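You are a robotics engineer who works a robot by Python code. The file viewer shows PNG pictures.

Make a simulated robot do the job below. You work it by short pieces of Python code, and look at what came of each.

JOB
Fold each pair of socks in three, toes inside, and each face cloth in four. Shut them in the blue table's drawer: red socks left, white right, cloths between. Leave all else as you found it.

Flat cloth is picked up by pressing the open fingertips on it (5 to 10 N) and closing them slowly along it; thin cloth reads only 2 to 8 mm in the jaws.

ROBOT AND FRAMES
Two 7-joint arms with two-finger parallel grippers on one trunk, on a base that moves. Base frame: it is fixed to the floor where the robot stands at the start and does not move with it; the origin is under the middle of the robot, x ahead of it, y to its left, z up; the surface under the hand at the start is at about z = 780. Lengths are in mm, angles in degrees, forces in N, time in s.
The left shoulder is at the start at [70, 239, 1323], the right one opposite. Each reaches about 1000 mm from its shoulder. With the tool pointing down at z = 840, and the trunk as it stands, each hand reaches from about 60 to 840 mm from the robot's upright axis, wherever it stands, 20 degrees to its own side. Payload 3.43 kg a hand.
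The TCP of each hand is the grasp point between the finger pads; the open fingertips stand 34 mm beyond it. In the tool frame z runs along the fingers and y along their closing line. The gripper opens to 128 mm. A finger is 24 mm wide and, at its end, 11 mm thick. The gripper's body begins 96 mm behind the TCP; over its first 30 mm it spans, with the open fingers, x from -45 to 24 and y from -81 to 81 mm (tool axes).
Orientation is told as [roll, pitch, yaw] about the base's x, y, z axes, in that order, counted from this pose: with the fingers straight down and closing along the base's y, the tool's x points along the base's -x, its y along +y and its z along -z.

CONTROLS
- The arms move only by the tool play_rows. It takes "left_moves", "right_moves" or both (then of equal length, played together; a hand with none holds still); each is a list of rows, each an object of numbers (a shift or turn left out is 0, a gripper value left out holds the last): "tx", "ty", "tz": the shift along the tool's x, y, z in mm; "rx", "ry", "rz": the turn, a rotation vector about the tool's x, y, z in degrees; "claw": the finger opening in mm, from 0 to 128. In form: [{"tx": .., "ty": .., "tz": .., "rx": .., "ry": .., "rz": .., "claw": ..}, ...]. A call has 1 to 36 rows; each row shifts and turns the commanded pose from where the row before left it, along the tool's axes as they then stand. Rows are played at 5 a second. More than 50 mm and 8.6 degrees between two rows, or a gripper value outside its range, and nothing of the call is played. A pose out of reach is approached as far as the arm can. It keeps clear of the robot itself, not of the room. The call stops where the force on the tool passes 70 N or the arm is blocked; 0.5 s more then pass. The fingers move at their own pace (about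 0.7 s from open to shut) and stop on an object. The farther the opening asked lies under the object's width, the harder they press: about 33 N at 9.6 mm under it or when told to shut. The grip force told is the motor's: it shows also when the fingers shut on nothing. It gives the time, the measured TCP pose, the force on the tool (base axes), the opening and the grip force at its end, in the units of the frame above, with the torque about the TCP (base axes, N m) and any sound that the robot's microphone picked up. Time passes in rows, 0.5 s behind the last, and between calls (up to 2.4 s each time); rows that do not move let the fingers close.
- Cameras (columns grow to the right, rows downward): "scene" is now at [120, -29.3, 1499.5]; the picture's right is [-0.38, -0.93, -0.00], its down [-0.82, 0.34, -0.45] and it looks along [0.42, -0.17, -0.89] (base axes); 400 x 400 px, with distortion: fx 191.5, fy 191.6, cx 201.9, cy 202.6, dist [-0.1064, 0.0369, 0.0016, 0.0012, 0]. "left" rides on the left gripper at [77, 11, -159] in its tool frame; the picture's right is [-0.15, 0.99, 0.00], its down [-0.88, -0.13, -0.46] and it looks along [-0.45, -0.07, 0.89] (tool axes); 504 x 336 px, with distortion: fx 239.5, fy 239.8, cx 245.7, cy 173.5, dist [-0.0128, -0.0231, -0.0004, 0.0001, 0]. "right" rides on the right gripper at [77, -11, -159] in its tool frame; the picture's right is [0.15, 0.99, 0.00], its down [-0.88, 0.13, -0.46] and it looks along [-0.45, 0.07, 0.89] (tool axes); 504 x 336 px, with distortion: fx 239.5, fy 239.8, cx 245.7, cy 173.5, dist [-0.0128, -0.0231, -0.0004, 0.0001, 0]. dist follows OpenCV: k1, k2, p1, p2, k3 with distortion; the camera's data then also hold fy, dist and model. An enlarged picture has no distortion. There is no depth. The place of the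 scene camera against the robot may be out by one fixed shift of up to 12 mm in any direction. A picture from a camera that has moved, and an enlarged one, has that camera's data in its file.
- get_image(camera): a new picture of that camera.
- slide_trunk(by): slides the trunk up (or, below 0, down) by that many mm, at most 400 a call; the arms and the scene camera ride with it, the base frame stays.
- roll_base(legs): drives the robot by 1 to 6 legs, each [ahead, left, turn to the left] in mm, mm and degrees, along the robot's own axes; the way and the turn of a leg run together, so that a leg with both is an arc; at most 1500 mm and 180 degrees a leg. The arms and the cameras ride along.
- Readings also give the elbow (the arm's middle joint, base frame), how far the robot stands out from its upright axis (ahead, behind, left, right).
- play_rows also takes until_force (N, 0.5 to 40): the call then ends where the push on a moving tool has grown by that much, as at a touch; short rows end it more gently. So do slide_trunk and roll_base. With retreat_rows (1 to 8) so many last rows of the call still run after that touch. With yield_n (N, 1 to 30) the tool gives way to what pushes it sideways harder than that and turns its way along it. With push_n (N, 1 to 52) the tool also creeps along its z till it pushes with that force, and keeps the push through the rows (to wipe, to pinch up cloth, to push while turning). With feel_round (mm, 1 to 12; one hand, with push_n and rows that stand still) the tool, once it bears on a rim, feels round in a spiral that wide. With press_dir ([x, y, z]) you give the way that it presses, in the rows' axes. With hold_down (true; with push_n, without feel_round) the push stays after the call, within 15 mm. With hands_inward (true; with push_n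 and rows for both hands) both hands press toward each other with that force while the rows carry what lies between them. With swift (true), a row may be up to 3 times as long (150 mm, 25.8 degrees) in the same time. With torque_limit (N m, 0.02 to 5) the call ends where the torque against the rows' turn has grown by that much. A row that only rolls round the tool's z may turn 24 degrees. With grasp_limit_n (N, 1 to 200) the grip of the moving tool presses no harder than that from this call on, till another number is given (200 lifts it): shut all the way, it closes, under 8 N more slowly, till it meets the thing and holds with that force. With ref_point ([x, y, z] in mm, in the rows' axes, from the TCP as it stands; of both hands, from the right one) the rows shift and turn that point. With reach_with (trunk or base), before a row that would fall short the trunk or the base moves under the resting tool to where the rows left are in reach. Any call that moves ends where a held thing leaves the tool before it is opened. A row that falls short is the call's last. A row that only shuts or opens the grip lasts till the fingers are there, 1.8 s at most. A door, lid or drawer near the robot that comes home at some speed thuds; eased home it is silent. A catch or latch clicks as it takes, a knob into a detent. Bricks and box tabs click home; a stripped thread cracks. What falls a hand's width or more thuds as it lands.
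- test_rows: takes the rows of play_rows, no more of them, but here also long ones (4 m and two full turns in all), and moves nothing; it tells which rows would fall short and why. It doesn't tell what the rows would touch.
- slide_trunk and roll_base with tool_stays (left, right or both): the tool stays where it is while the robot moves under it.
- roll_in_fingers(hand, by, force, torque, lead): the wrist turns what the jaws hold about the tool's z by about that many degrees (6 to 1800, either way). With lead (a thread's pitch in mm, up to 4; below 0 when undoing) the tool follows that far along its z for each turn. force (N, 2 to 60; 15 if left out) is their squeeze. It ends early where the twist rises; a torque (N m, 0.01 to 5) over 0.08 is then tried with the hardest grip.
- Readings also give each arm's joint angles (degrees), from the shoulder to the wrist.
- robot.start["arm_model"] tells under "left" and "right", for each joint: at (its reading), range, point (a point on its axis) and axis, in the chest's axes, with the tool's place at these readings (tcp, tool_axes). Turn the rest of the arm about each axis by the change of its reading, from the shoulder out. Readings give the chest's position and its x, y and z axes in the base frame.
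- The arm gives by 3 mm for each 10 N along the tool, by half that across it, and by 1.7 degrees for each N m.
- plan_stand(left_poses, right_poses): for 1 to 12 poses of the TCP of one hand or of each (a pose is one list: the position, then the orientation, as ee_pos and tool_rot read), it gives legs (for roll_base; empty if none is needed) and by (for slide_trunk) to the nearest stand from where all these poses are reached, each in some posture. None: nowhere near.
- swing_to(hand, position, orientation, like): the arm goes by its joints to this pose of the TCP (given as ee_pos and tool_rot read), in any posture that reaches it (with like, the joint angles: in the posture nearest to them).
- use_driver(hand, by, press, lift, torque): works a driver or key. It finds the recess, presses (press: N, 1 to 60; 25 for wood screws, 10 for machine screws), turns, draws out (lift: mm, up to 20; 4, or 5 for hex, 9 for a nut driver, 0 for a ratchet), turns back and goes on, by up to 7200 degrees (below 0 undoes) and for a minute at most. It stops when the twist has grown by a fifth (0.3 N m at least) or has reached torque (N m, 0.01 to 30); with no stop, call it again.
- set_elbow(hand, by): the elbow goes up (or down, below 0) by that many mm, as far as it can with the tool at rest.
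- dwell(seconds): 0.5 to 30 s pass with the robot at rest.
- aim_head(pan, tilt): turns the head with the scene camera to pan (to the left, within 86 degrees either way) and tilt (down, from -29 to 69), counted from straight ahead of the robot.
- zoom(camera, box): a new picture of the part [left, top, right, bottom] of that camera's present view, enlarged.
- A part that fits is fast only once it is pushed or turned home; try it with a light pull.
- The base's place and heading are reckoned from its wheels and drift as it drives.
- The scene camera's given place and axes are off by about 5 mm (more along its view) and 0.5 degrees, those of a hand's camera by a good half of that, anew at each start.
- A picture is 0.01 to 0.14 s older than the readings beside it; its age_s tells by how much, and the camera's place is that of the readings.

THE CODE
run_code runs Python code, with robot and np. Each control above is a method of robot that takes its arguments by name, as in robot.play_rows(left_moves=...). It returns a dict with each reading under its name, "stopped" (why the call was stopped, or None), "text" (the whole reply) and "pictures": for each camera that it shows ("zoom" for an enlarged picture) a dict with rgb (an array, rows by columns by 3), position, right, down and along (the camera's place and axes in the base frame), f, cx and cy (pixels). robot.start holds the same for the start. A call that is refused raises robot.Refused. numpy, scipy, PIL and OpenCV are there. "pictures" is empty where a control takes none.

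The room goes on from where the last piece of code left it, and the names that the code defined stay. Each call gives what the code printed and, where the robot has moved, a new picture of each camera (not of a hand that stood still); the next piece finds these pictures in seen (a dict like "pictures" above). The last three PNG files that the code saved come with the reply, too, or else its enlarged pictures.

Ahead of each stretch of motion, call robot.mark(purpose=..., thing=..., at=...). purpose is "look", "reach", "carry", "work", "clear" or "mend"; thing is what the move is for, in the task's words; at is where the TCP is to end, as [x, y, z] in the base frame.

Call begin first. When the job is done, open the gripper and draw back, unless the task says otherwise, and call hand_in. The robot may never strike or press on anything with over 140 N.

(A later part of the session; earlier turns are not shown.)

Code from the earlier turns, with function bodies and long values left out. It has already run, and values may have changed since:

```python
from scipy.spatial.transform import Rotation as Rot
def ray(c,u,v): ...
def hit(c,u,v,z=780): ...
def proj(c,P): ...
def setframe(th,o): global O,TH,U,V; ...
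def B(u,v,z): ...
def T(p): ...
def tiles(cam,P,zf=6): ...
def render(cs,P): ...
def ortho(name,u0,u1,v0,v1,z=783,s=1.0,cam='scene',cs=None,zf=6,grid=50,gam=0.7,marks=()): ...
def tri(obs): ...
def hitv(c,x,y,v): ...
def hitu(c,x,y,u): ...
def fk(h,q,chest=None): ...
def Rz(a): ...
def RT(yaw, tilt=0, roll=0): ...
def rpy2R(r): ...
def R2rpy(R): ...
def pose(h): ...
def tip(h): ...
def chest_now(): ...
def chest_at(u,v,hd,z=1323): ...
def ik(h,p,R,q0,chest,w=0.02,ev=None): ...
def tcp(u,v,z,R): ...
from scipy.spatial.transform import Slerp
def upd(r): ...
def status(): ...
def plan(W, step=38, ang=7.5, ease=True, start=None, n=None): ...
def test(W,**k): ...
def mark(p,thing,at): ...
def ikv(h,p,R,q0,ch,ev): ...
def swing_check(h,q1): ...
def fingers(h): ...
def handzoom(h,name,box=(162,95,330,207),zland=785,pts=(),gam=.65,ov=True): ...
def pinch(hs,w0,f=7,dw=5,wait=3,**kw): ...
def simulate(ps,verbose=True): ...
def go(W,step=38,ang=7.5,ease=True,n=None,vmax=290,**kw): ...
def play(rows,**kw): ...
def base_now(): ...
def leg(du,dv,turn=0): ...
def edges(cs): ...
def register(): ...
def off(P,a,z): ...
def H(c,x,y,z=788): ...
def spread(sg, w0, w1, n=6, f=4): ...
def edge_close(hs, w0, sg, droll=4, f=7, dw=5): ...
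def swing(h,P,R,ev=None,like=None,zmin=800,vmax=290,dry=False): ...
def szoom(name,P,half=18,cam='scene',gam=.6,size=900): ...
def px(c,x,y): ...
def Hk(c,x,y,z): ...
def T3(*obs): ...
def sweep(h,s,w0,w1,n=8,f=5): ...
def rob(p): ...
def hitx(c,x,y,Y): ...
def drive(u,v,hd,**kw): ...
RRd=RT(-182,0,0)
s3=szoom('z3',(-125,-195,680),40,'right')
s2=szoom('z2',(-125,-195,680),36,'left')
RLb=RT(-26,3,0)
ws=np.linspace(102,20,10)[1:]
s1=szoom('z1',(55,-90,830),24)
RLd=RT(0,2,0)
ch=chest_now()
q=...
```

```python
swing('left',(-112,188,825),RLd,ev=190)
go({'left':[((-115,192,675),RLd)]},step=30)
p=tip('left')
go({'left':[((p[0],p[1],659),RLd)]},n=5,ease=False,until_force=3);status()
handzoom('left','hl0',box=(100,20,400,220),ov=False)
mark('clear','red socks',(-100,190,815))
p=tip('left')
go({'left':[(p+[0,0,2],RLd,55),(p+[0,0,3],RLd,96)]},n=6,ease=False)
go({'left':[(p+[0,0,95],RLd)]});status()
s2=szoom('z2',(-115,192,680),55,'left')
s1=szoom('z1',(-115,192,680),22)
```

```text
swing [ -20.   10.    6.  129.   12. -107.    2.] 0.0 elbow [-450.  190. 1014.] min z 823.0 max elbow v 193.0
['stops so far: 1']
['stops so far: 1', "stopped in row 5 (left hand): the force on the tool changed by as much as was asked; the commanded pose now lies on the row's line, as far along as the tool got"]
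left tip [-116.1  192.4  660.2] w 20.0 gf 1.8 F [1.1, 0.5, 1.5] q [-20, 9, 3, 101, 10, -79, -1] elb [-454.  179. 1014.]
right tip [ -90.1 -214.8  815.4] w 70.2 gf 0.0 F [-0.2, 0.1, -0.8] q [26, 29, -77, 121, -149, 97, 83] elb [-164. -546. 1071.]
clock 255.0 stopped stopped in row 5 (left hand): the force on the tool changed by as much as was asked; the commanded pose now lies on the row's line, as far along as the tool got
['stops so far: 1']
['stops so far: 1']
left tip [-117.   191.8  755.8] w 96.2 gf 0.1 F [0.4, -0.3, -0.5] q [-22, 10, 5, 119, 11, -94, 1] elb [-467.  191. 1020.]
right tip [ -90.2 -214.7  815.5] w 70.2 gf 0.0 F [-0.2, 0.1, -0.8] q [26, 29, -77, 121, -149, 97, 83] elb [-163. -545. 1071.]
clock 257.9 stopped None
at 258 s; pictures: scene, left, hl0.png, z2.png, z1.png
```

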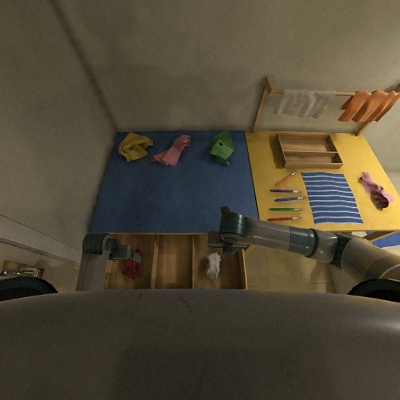

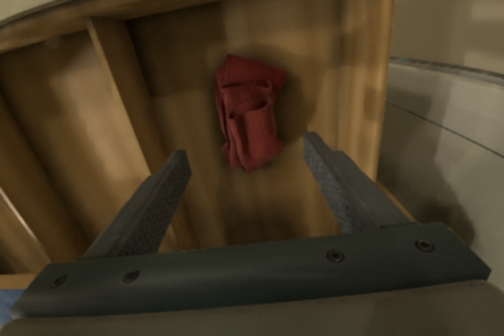

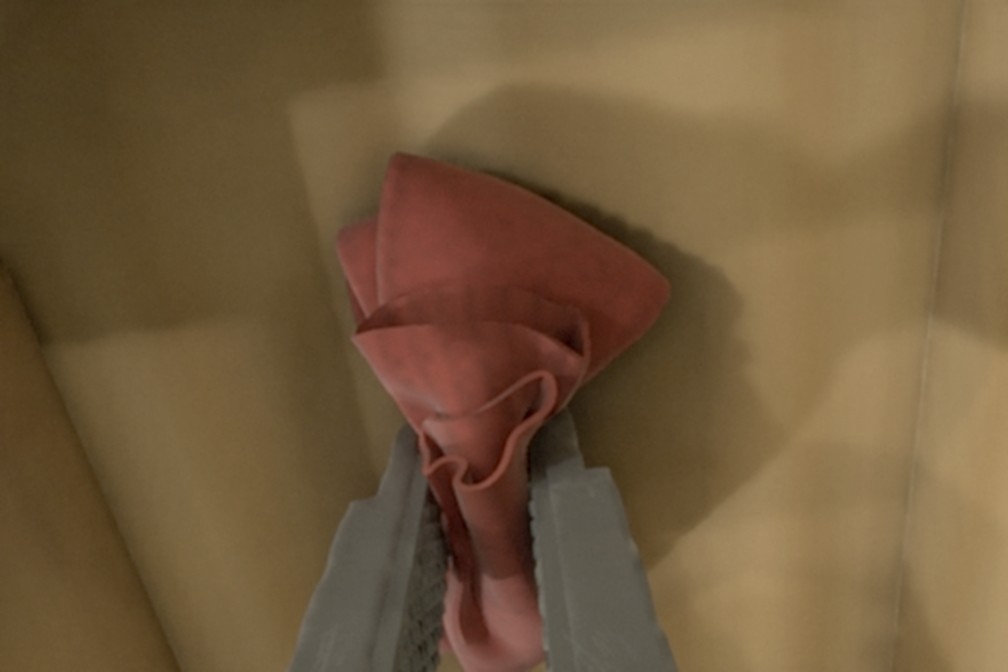

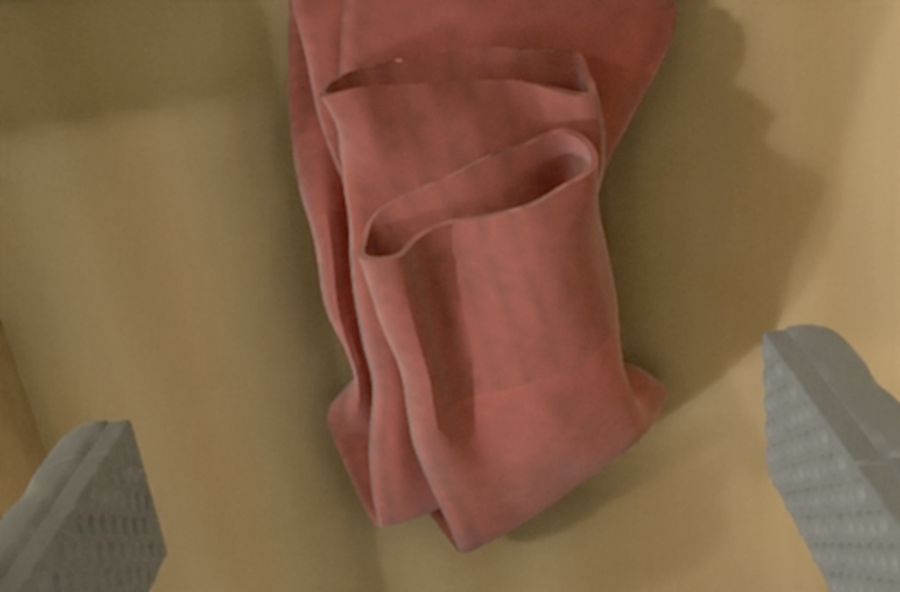

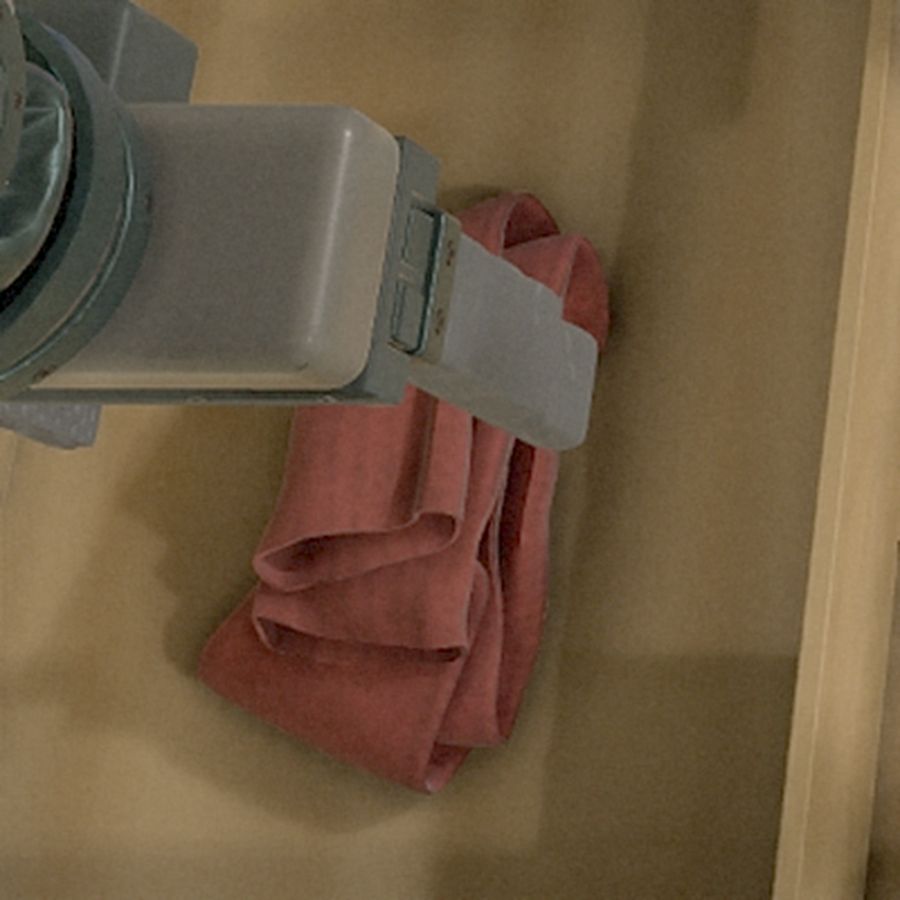

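```python
print(T3((s1,460,520),(s2,365,252)),T3((s1,254,562),(s2,596,155)),T3((s1,466,655),(s2,325,95)))
print(T3((s1,520,195),(s2,463,548)),T3((s1,580,238),(s2,380,524)))
print(Hk(s1,430,790,668),Hk(s1,203,672,668),Hk(s2,665,395,668))
```

```text
(array([-137.4,  178.7,  710.7]), array([1.2, 1.2])) (array([-148.6,  222.6,  715.8]), array([0.1, 0.1])) (array([-165. ,  175.7,  700.5]), array([2., 2.]))
(array([-55.3, 186.1, 682.1]), array([0.2, 0.2])) (array([-66.8, 168.3, 686. ]), array([0.4, 0.4]))
[-193.1  190.1  668. ] [-166.4  249.1  668. ] [-80.8 237.5 668. ]
at 258 s; pictures: none, as the robot has not moved
```

```python
mark('work','socks',(-125,202,675))
go({'left':[((-125,202,735),RLd,18),((-125,202,678),RLd)],'right':[((-128,-182,735),RRd,18),((-128,-182,678),RRd)]},step=24)
play({'left':[{},{},{'claw':24},{'claw':30}],'right':[{},{},{'claw':24},{'claw':30}]},push_n=6);status()
mark('clear','socks',(-110,190,810))
go({'left':[(tip('left')+[0,0,70],),((-105,190,800),RT(0,6,0))],'right':[(tip('right')+[0,0,70],),((-100,-200,810),RRd)]});status()
s2=szoom('z2',(-125,200,680),45,'left')
s3=szoom('z3',(-125,-185,680),50,'right')
_=ortho('d1',-250,20,-330,330,z=675,s=2,grid=25,gam=.55)
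```

```text
['stops so far: 1']
['stops so far: 1']
left tip [-125.1  202.5  677.9] w 30.2 gf 0.0 F [0.7, 0.4, -0.2] q [-22, 10, 4, 105, 11, -81, -1] elb [-466.  190. 1019.]
right tip [-128.1 -181.9  670.8] w 29.6 gf 0.1 F [0.4, 0.4, 5.9] q [18, 22, -82, 98, -159, 79, 80] elb [-209. -498. 1033.]
clock 271.1 stopped None
['stops so far: 1']
left tip [-105.5  190.3  799.5] w 30.4 gf 0.0 F [0.3, 0.6, -0.7] q [-23, 11, 5, 126, 12, -97, 3] elb [-471.  198. 1023.]
right tip [-100.2 -200.6  807.4] w 30.0 gf 0.1 F [-0.3, 0.7, -0.6] q [23, 26, -76, 120, -151, 98, 82] elb [-174. -531. 1059.]
clock 272.9 stopped None
at 273 s; pictures: scene, right, left, z2.png, z3.png, d1.png
```

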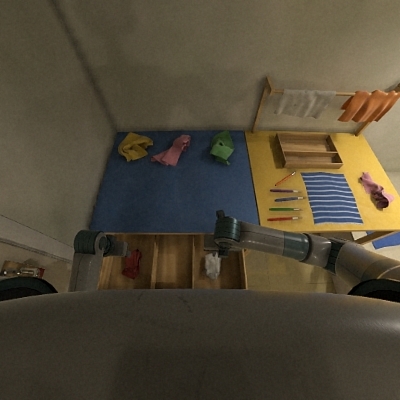

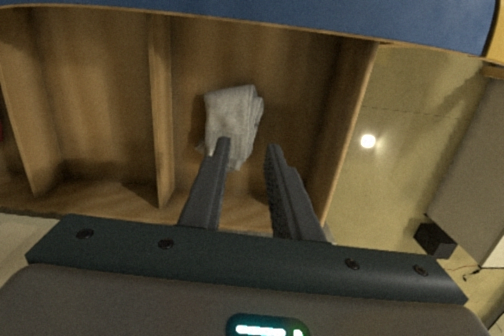

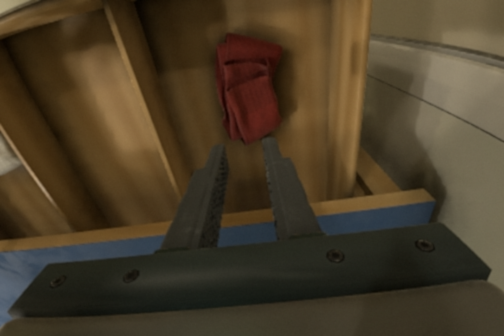

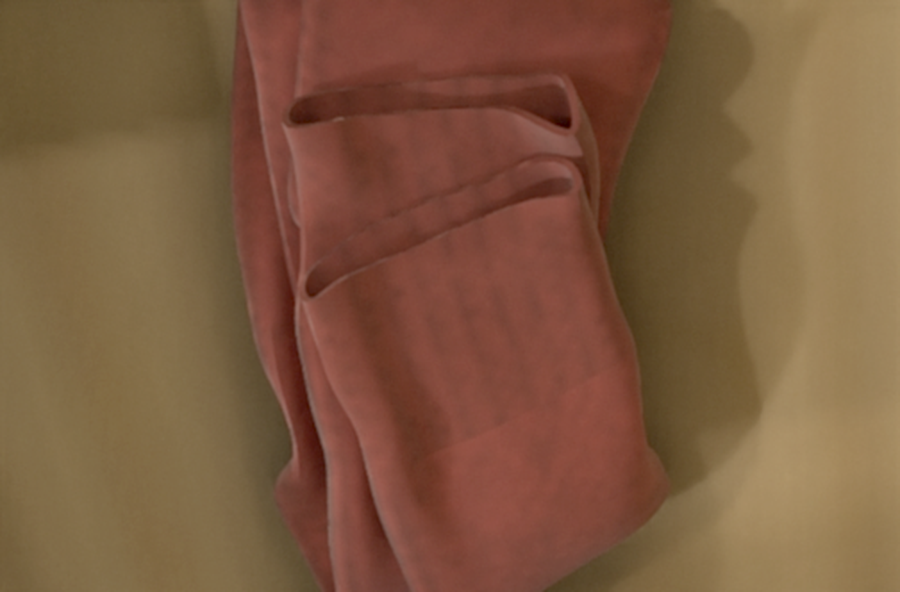

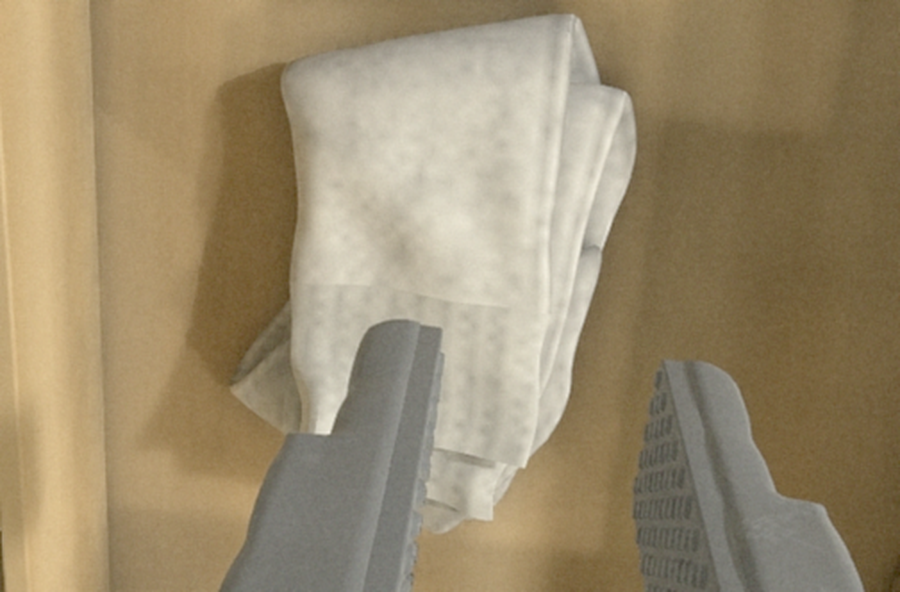

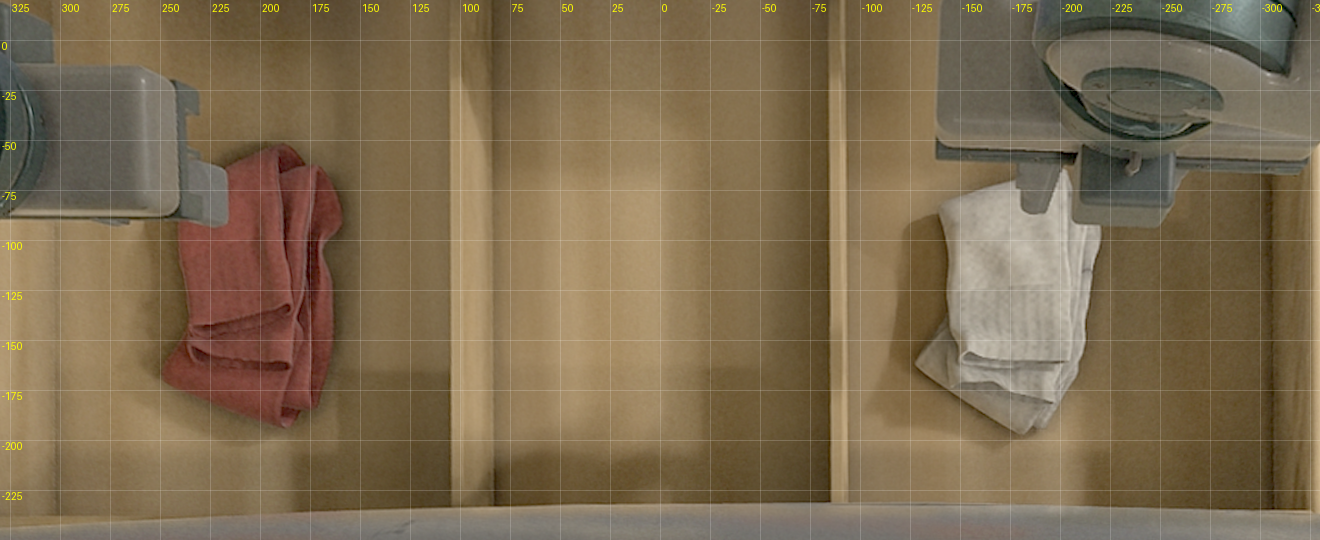

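```python
mark('reach','green face cloth',(415,-268,840))
RG=RT(-180,-40,0)
W={'right':[((-20,-225,860),RT(-180,-10,0)),((330,-268,895),RG,40)]}
test(W)
sg=szoom('z1',(470,-255,820),24)
```

```text
rows 14
 sim right err 0.0 elbow v max -534 min z 1068 end [ -44. -534. 1161.] q [47, 27, -74, 88, -164, 64, 68]
every row is in reach
at 273 s; pictures: scene, z1.png
```

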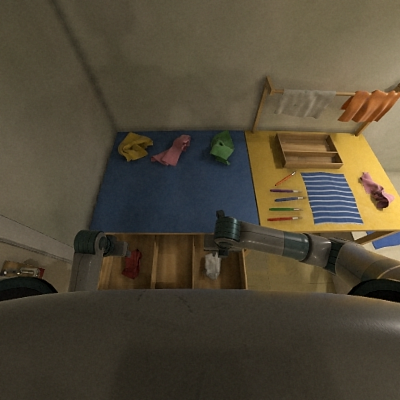

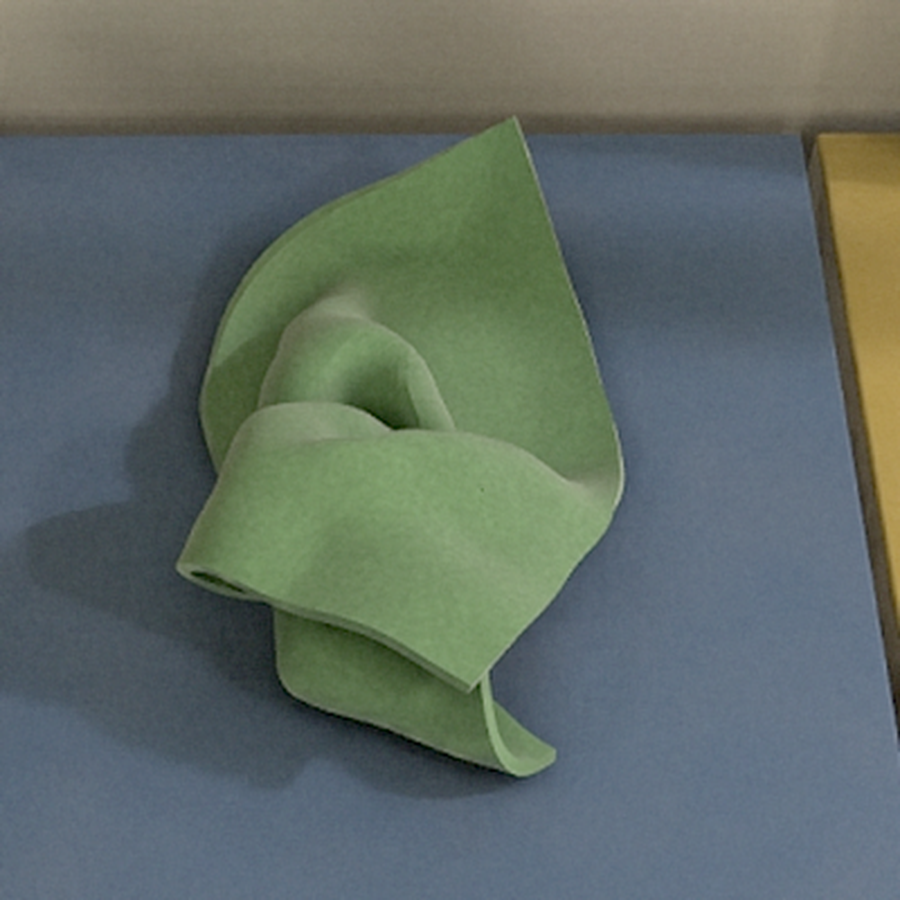

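```python
RG=RT(-180,-50,0)
go({'right':[((-20,-225,855),RT(-180,-12,0)),((295,-268,865),RG,44)]});status()
sg=szoom('z1',(470,-255,820),24)
hg=szoom('z3',(440,-250,820),75,'right',size=1000)
```

```text
sim right err 23.1 elbow v max -424 min z 1067 end [  77. -424. 1339.] q [82, 10, -147, 91, -164, 59, 139]
Traceback (most recent call last):
  File "code81", line 2, in <module>
    go({'right':[((-20,-225,855),RT(-180,-12,0)),((295,-268,865),RG,44)]});status()
    ~~^^^^^^^^^^^^^^^^^^^^^^^^^^^^^^^^^^^^^^^^^^^^^^^^^^^^^^^^^^^^^^^^^^^^
  File "code16", line 15, in go
    simulate(ps);raise RuntimeError('guard: '+h)
                 ^^^^^^^^^^^^^^^^^^^^^^^^^^^^^^^
RuntimeError: guard: right
at 273 s; pictures: none, as the robot has not moved
```

```python
RG=RT(0,45,0)
q=swing('right',(290,-268,875),RG,ev=-500,like=[45,25,-60,85,20,-60,40],dry=True)
```

```text
swing [ 25.  21. -49.  94.  -2. -65.  53.] 0.0 elbow [-147. -500. 1063.] min z 809.0 max elbow v -500.0
[[-103. -199.  809. -176. -529. 1060. -104. -199. 1079.]
 [-131.  -95.  833. -172. -525. 1060.  -76. -201. 1076.]
 [-122.   -6.  906. -168. -521. 1060.  -49. -205. 1073.]
 [ -58.   47.  998. -164. -517. 1061.  -22. -211. 1071.]
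 [  54.   47. 1072. -161. -514. 1061.    4. -219. 1070.]
 [ 182.   -7. 1096. -157. -510. 1061.   30. -228. 1068.]
 [ 283.  -97. 1058. -154. -507. 1062.   54. -240. 1068.]
 [ 323. -193.  972. -150. -503. 1062.   77. -253. 1067.]
 [ 290. -268.  875. -147. -500. 1063.   99. -268. 1066.]]
at 273 s; pictures: none, as the robot has not moved
```

```python
try:
    swing('right',(290,-268,875),RG,ev=-500,like=[45,25,-60,85,20,-60,40])
except robot.Refused as e: print('refused',e)
status()
sg=szoom('z1',(470,-255,820),24)
hg=szoom('z3',(440,-250,820),75,'right',size=1000)
```

```text
swing [ 25.  21. -49.  94.  -2. -65.  53.] 0.0 elbow [-147. -500. 1063.] min z 809.0 max elbow v -500.0
left tip [-105.6  189.5  799.6] w 30.4 gf 0.1 F [0.1, 0.1, 0.1] q [-23, 11, 5, 126, 12, -97, 3] elb [-472.  198. 1023.]
right tip [ 290.3 -268.1  874.3] w 30.0 gf 0.1 F [-0.4, -1.3, 0.7] q [24, 21, -47, 95, -2, -66, 51] elb [-152. -497. 1057.]
clock 278.1 stopped None
at 278 s; pictures: scene, right, z1.png, z3.png
```

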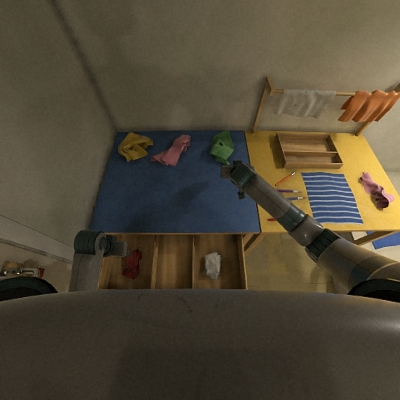

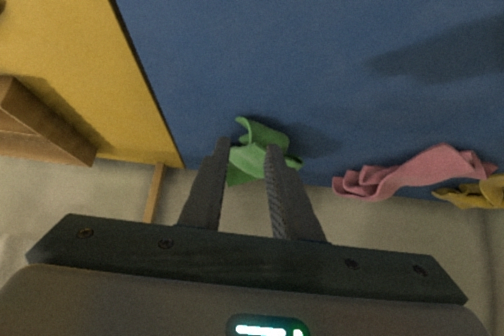

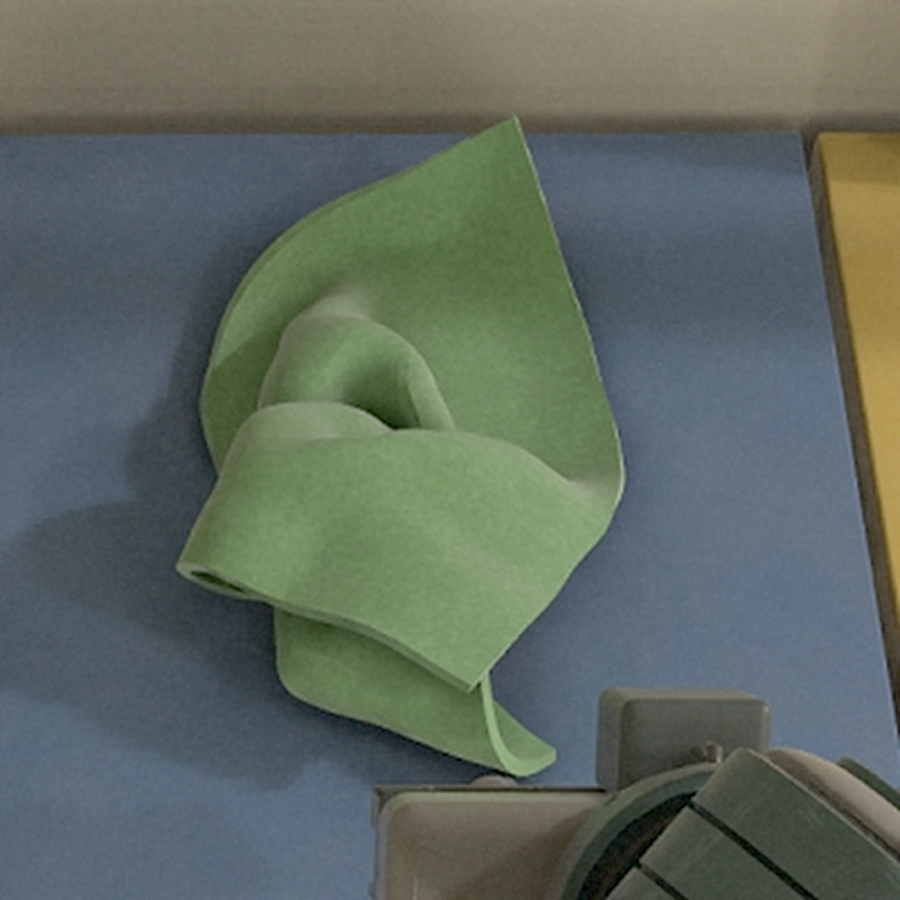

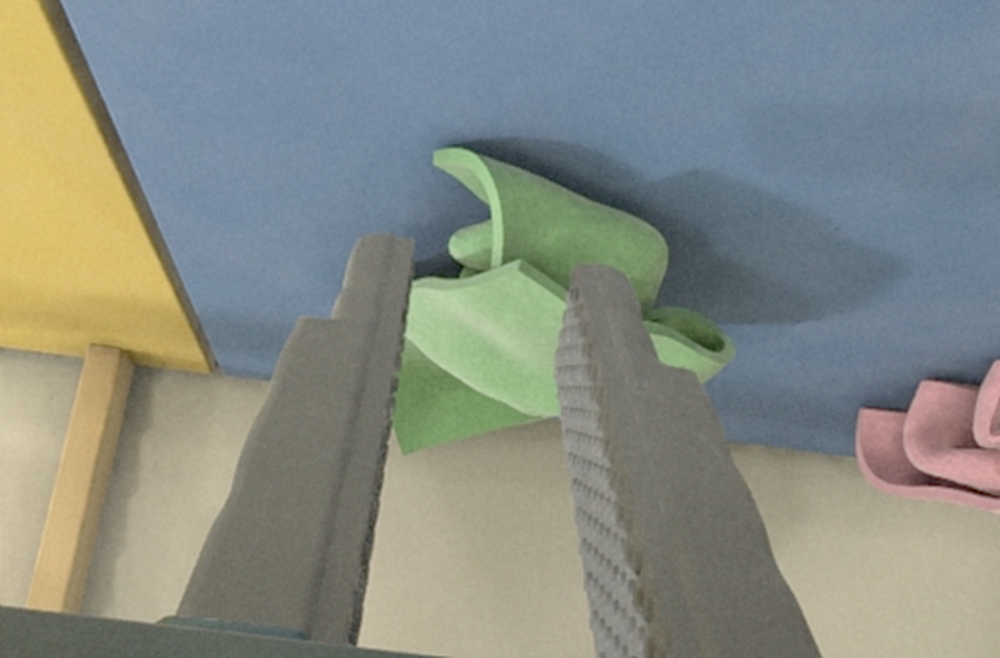

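```python
print('A',T3((sg,470,688),(hg,520,262)))
print('C',T3((sg,555,755),(hg,434,157)))
print('Cbend',T3((sg,518,774),(hg,462,151)))
print('flap top',T3((sg,486,684),(hg,497,240)))
print('leftfold',T3((sg,178,568),(hg,735,350)))
print('B',T3((sg,516,118),(hg,406,454)))
print('lowleft',T3((sg,285,690),(hg,660,238)))
```

```text
A (array([ 376.2, -253.7,  824.7]), array([2.2, 2.2]))
C (array([ 378. , -282.6,  793. ]), array([2., 2.]))
Cbend (array([ 372.5, -273. ,  792.1]), array([0.3, 0.3]))
flap top (array([ 387.8, -260.4,  812.8]), array([2.3, 2.3]))
leftfold (array([ 423.2, -172. ,  823.2]), array([1.4, 1.4]))
B (array([ 606. , -280.2,  827.1]), array([4.4, 4.4]))
lowleft (array([ 400.5, -204.9,  796.6]), array([0.5, 0.5]))
at 278 s; pictures: none, as the robot has not moved
```

```python
RA=RT(100,0,-66)
print(T(B(0,0,0)+RA[:,2]).round(2),T(B(0,0,0)+RA[:,0]).round(2))
W={'right':[((320,-262,858),RT(50,0,0)@np.eye(3) if False else Slerp([0,1],Rot.from_matrix([RG,RA]))(0.6).as_matrix(),32),((352,-256,838),RA,32)]}
test(W);go(W);status()
hg=szoom('z3',(385,-250,822),60,'right',size=1000)
sg=szoom('z1',(420,-250,820),20)
```

```text
[ 0.9   0.16 -0.41] [ 0.17 -0.98  0.  ]
rows 15
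 sim right err 0.0 elbow v max -497 min z 1060 end [ -85. -521. 1113.] q [39, 25, -81, 73, -35, -39, 12]
every row is in reach
['stops so far: 1']
left tip [-105.6  189.4  799.7] w 30.4 gf 0.1 F [0.4, 0.2, 0.0] q [-23, 11, 5, 126, 12, -97, 3] elb [-472.  198. 1023.]
right tip [ 352.  -255.7  838.3] w 30.0 gf 0.1 F [-1.5, -1.9, 0.4] q [38, 26, -80, 74, -35, -40, 10] elb [ -89. -525. 1108.]
clock 281.6 stopped None
at 282 s; pictures: scene, right, z3.png, z1.png
```

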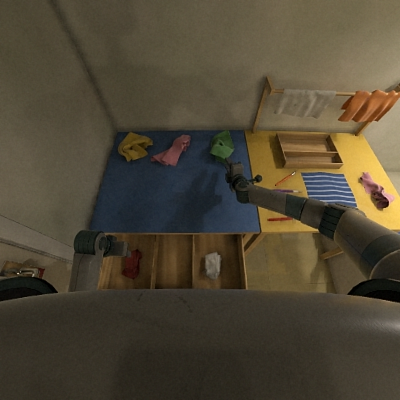

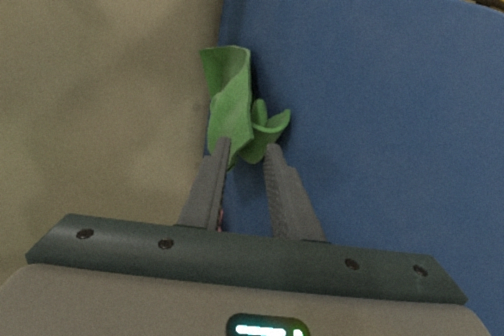

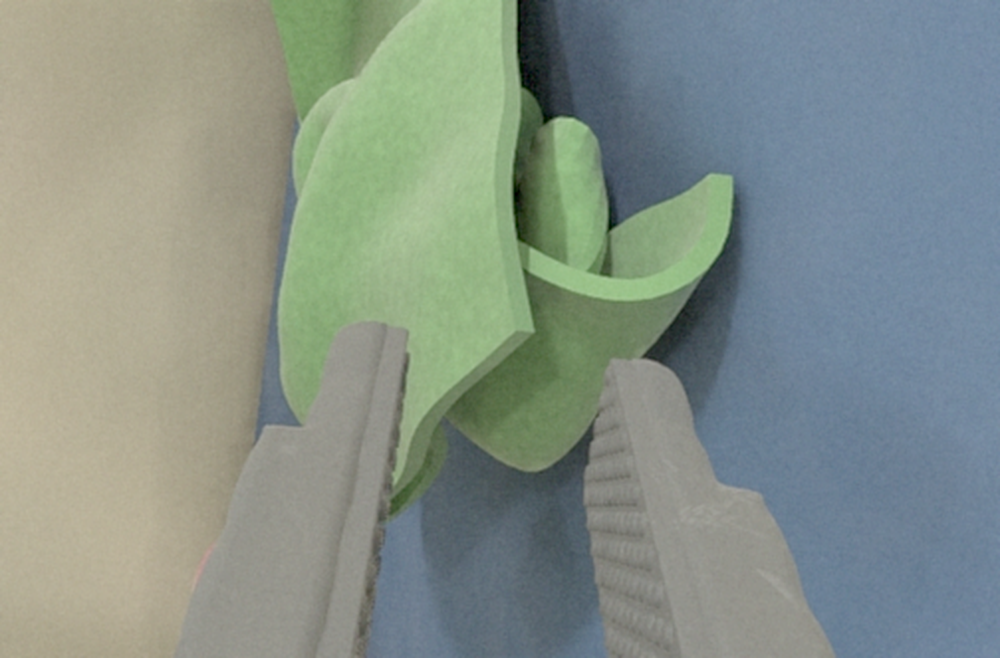

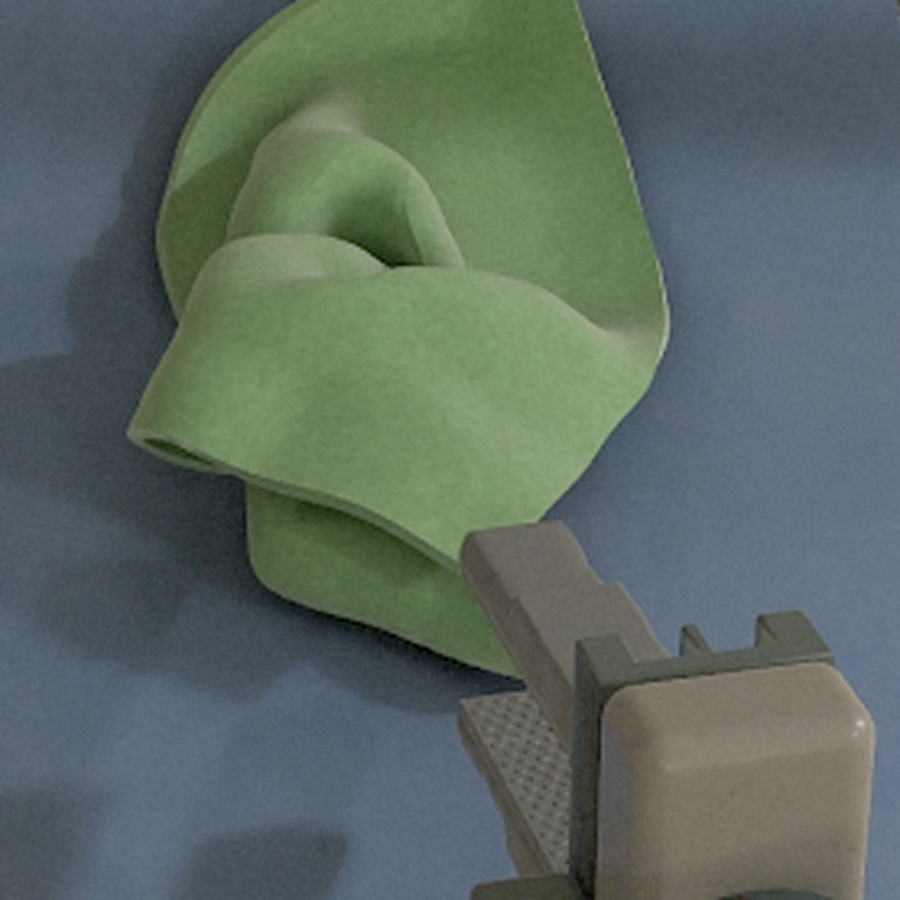

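```python
go({'right':[((378,-252,836.5),RA,40),((410,-246.5,838),RA)]},step=10);status()
hg=szoom('z3',(395,-250,830),60,'right',size=1000)
# close with the lower finger staying put
play({'right':[dict(ty=5,claw=30),dict(ty=5,claw=18),dict(ty=4,claw=8),dict(claw=0),{}]});status()
hg=szoom('z4',(395,-250,830),60,'right',size=1000)
```

```text
['stops so far: 1']
left tip [-105.5  189.5  799.6] w 30.4 gf 0.0 F [0.3, 0.6, 0.3] q [-23, 11, 5, 126, 12, -97, 3] elb [-472.  198. 1023.]
right tip [ 410.1 -246.3  838.3] w 39.2 gf 0.1 F [-1.4, -2.6, -0.2] q [42, 20, -80, 61, -35, -33, 13] elb [ -57. -482. 1118.]
clock 284.3 stopped None
['stops so far: 1']
left tip [-105.5  189.5  799.6] w 30.4 gf 0.1 F [0.6, 0.4, -0.1] q [-23, 11, 5, 126, 12, -97, 3] elb [-472.  198. 1023.]
right tip [ 404.4 -247.3  825.6] w 3.8 gf 20.5 F [-1.3, -2.2, 0.4] q [41, 19, -79, 59, -38, -32, 15] elb [ -62. -478. 1111.]
clock 285.9 stopped None
at 286 s; pictures: scene, right, z3.png, z4.png
```

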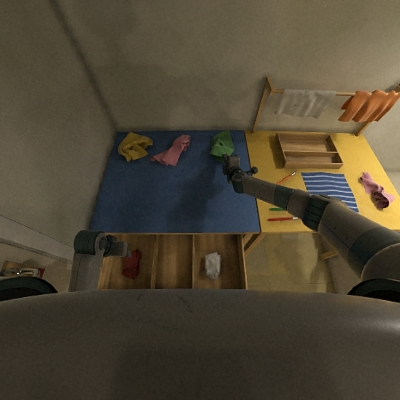

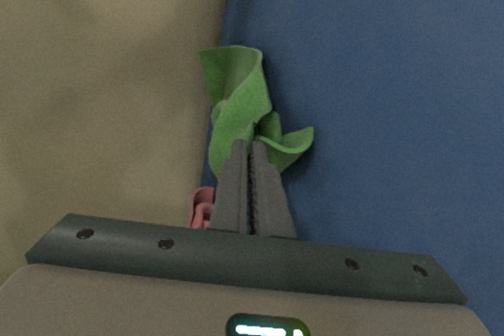

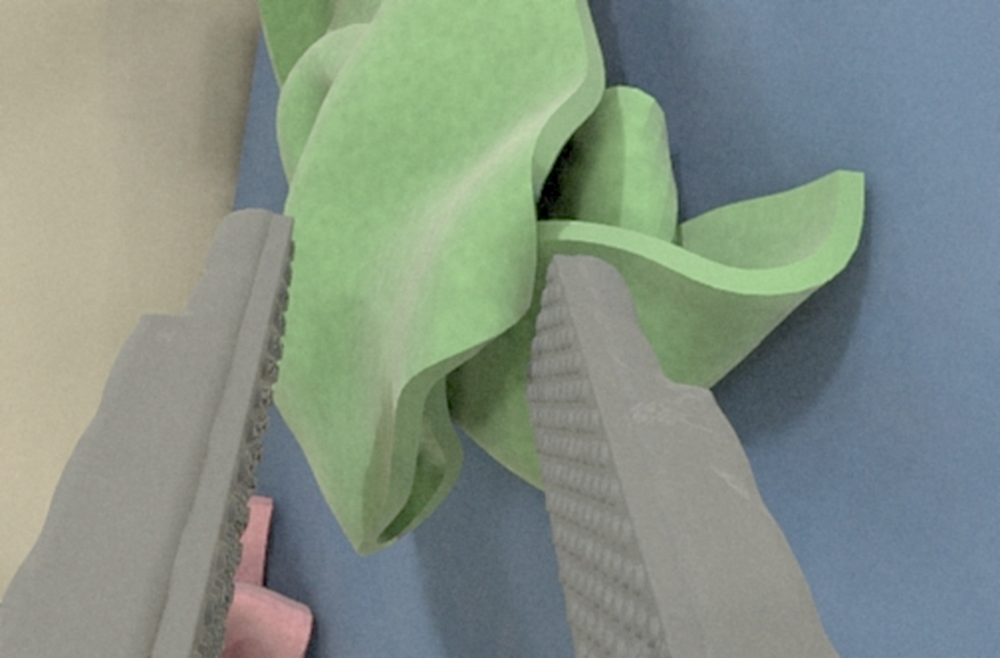

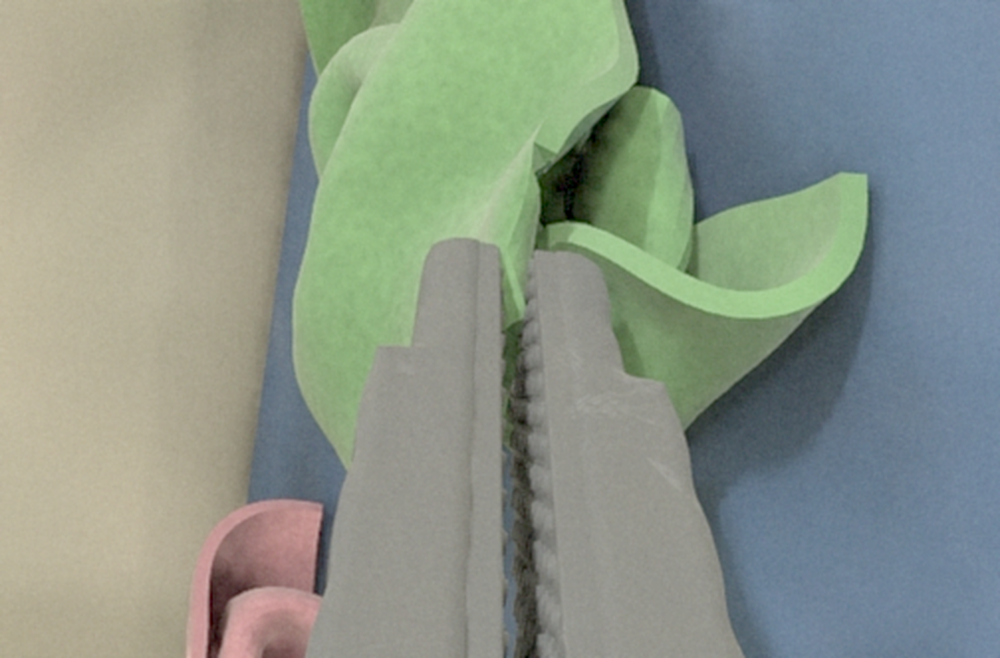

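```python
mark('work','green face cloth',(190,-230,1215))
RA2=RT(100,0,-58)
W={'right':[((395,-248,900),RA),((330,-245,1060),RT(100,0,-62)),((210,-235,1215),RA2)]}
test(W,step=30);go(W,step=30);status()
sg=szoom('z1',(215,-235,1000),55)
hg=szoom('z3',(215,-235,1150),150,'right',size=1000)
```

```text
rows 16
 sim right err 0.0 elbow v max -487 min z 1120 end [  -6. -608. 1301.] q [69, 38, -78, 139, 20, -93, -11]
every row is in reach
['stops so far: 1']
left tip [-105.5  189.2  799.8] w 30.4 gf 0.1 F [0.2, 0.5, 0.3] q [-23, 11, 5, 126, 12, -97, 3] elb [-472.  198. 1023.]
right tip [ 211.1 -234.8 1216.3] w 3.8 gf 20.5 F [-0.6, -2.4, -0.3] q [69, 38, -78, 139, 20, -94, -11] elb [  -3. -606. 1299.]
clock 290.1 stopped None
at 291 s; pictures: scene, right, z1.png, z3.png
```

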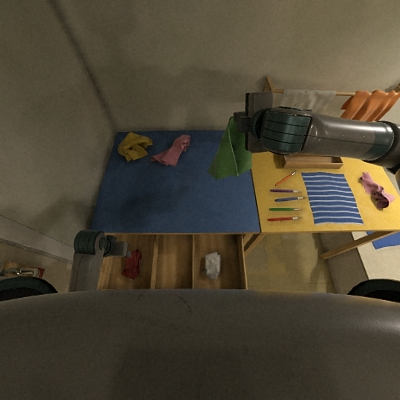

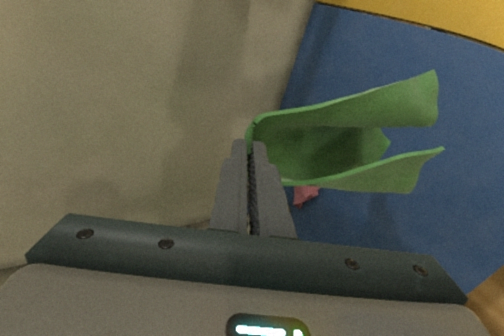

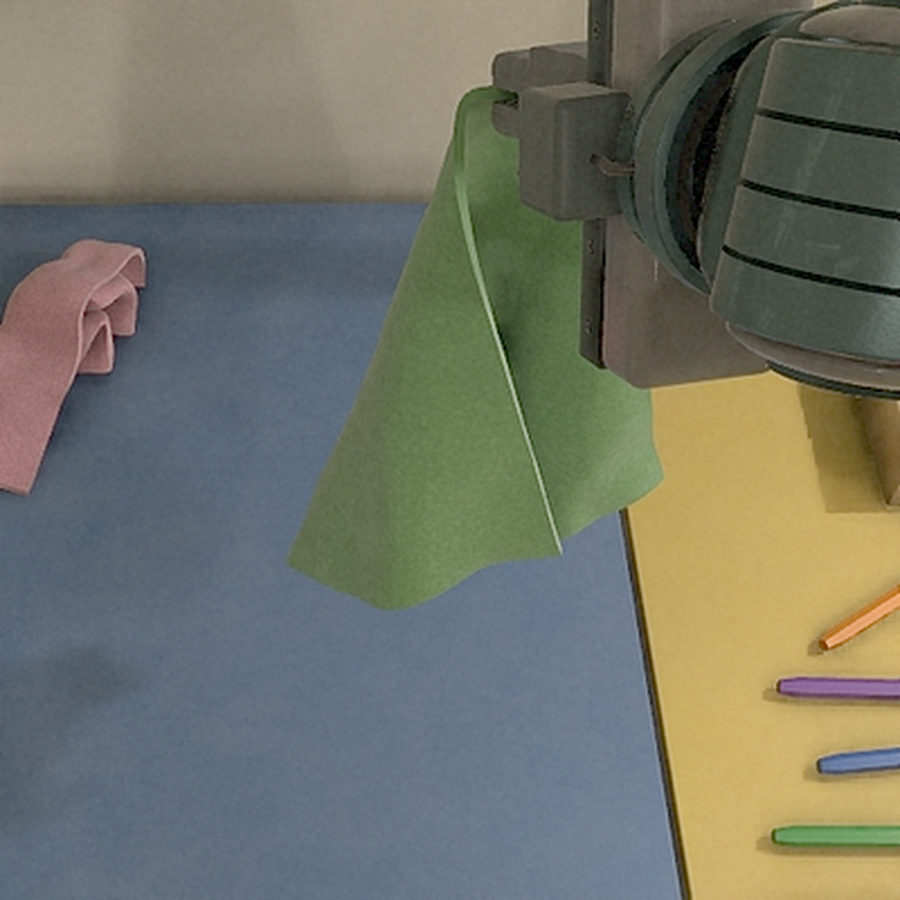

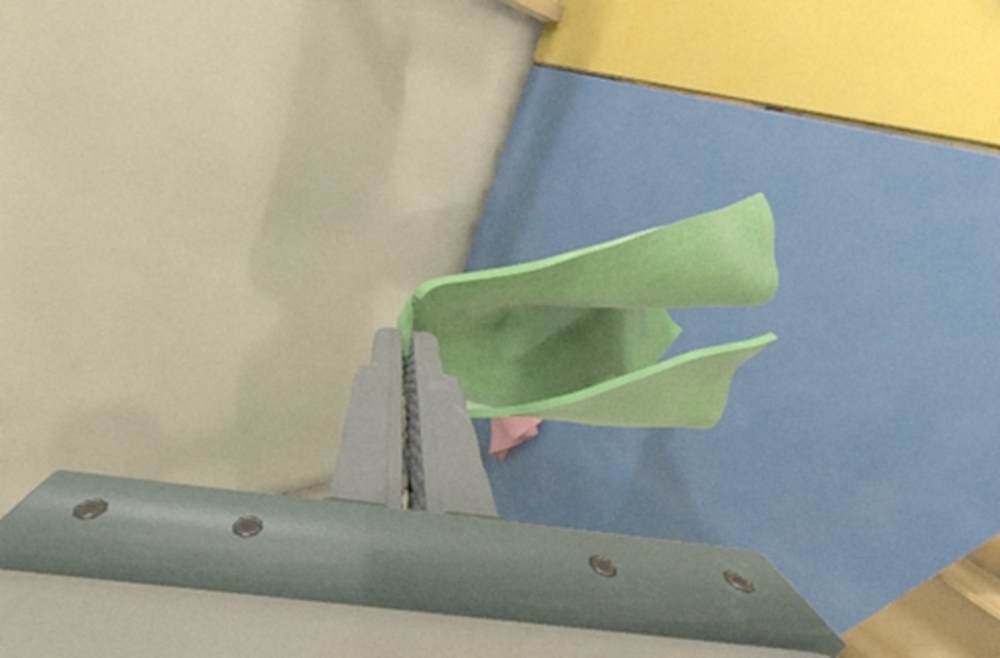

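```python
print('L',T3((sg,561,553),(hg,775,336)))
print('far',T3((sg,290,565),(hg,682,330)))
print('Lfold',T3((sg,392,609),(hg,716,426)))
print('Rfold',T3((sg,662,480),(hg,775,295)))
print('R',Hk(hg,762,194,940),Hk(hg,762,194,925))
sg2=szoom('z2',(215,-235,1200),14)
hg2=handzoom('right','hr',box=(200,100,320,180),ov=False)
```

```text
L (array([ 136.9, -276.8, 1036.5]), array([4.6, 4.6]))
far (array([ 279.9, -174.6,  807.4]), array([14.4, 14.4]))
Lfold (array([ 138.9, -202.4,  992.2]), array([6.5, 6.5]))
Rfold (array([ 129.9, -305.4, 1099. ]), array([6.4, 6.4]))
R [ 225.1 -327.3  940. ] [ 231.  -326.9  925. ]
at 294 s; pictures: z2.png, hr.png
```

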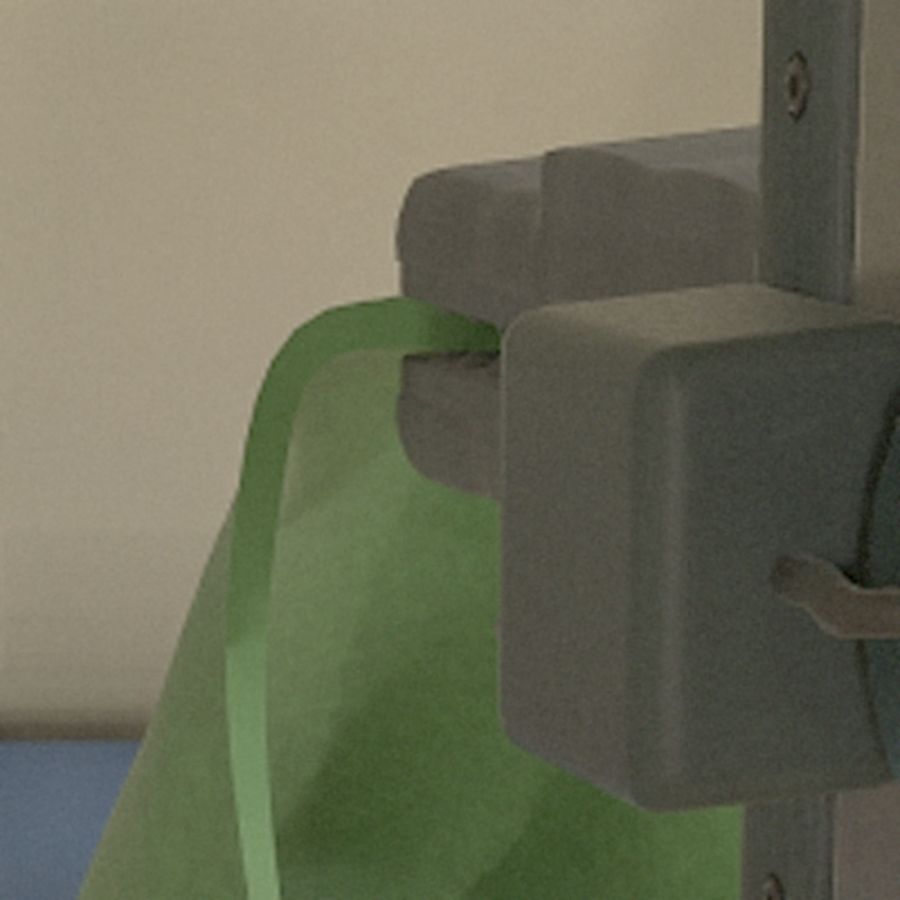

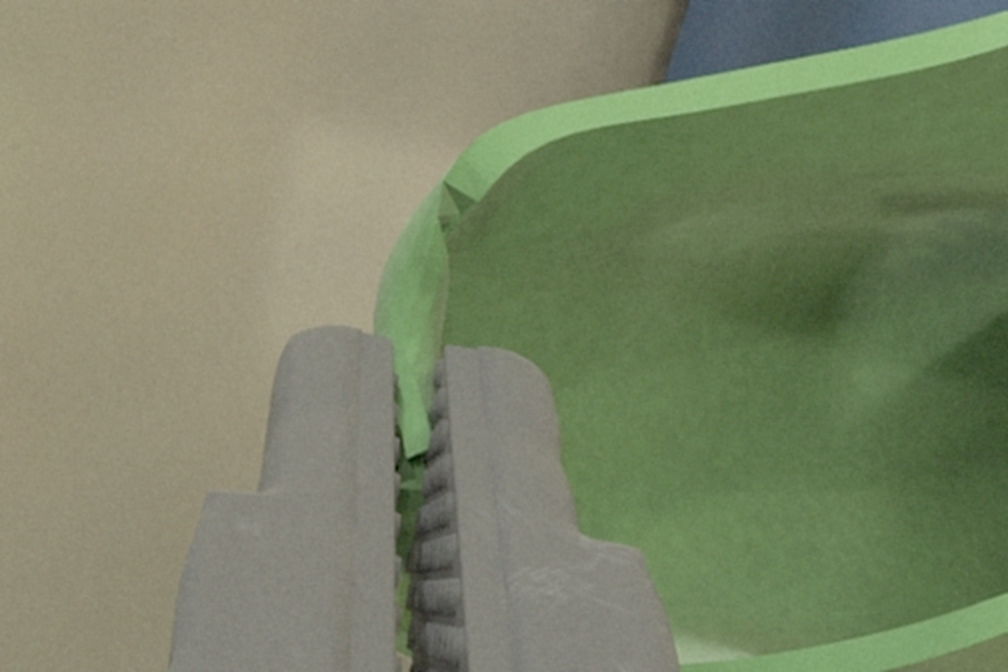

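```python
RA3=RT(0,0,-12);RLm=RT(-20,88,0)
W={'right':[((195,-205,1205),RT(55,0,-32)),((180,-170,1195),RA3)],'left':[((-60,90,870),RT(-10,45,0),44),((20,-70,925),RLm,50)]}
test(W,step=30)
```

```text
rows 16
 sim right err 0.0 elbow v max -430 min z 1295 end [  84. -430. 1388.] q [84, 13, -76, 93, 82, -114, 78]
 sim left err 0.0 elbow v max 195 min z 1024 end [-531.  146. 1038.] q [-31, 6, -21, 108, 6, 11, -11]
every row is in reach
at 297 s; pictures: scene
```

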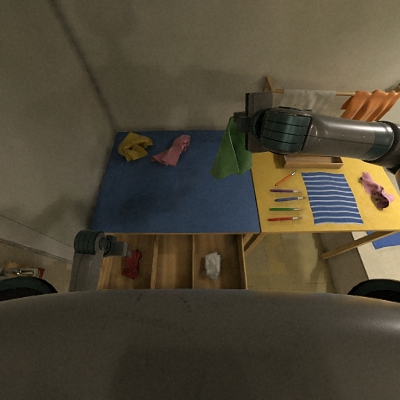

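```python
RA3=RT(0,0,-8)
W['right'][1]=((180,-170,1195),RA3)
mark('reach','green face cloth',(140,-120,930))
go(W,step=30);upd(robot.dwell(seconds=1.0));status()
sg=szoom('z1',(180,-170,980),50)
lg=szoom('z2',(170,-150,950),130,'left',size=1000)
hg=szoom('z3',(180,-170,1000),110,'right',size=1000)
```

```text
['stops so far: 1']
left tip [ 20.6 -69.7 924.6] w 50.2 gf 0.0 F [0.6, 2.0, -0.3] q [-31, 6, -21, 109, 8, 11, -13] elb [-532.  147. 1040.]
right tip [ 180.3 -168.7 1194.3] w 3.8 gf 20.5 F [-0.5, 0.3, -0.5] q [97, 16, -93, 95, 95, -96, 79] elb [  79. -455. 1468.]
clock 301.8 stopped None
at 303 s; pictures: scene, right, left, z1.png, z2.png, z3.png
```

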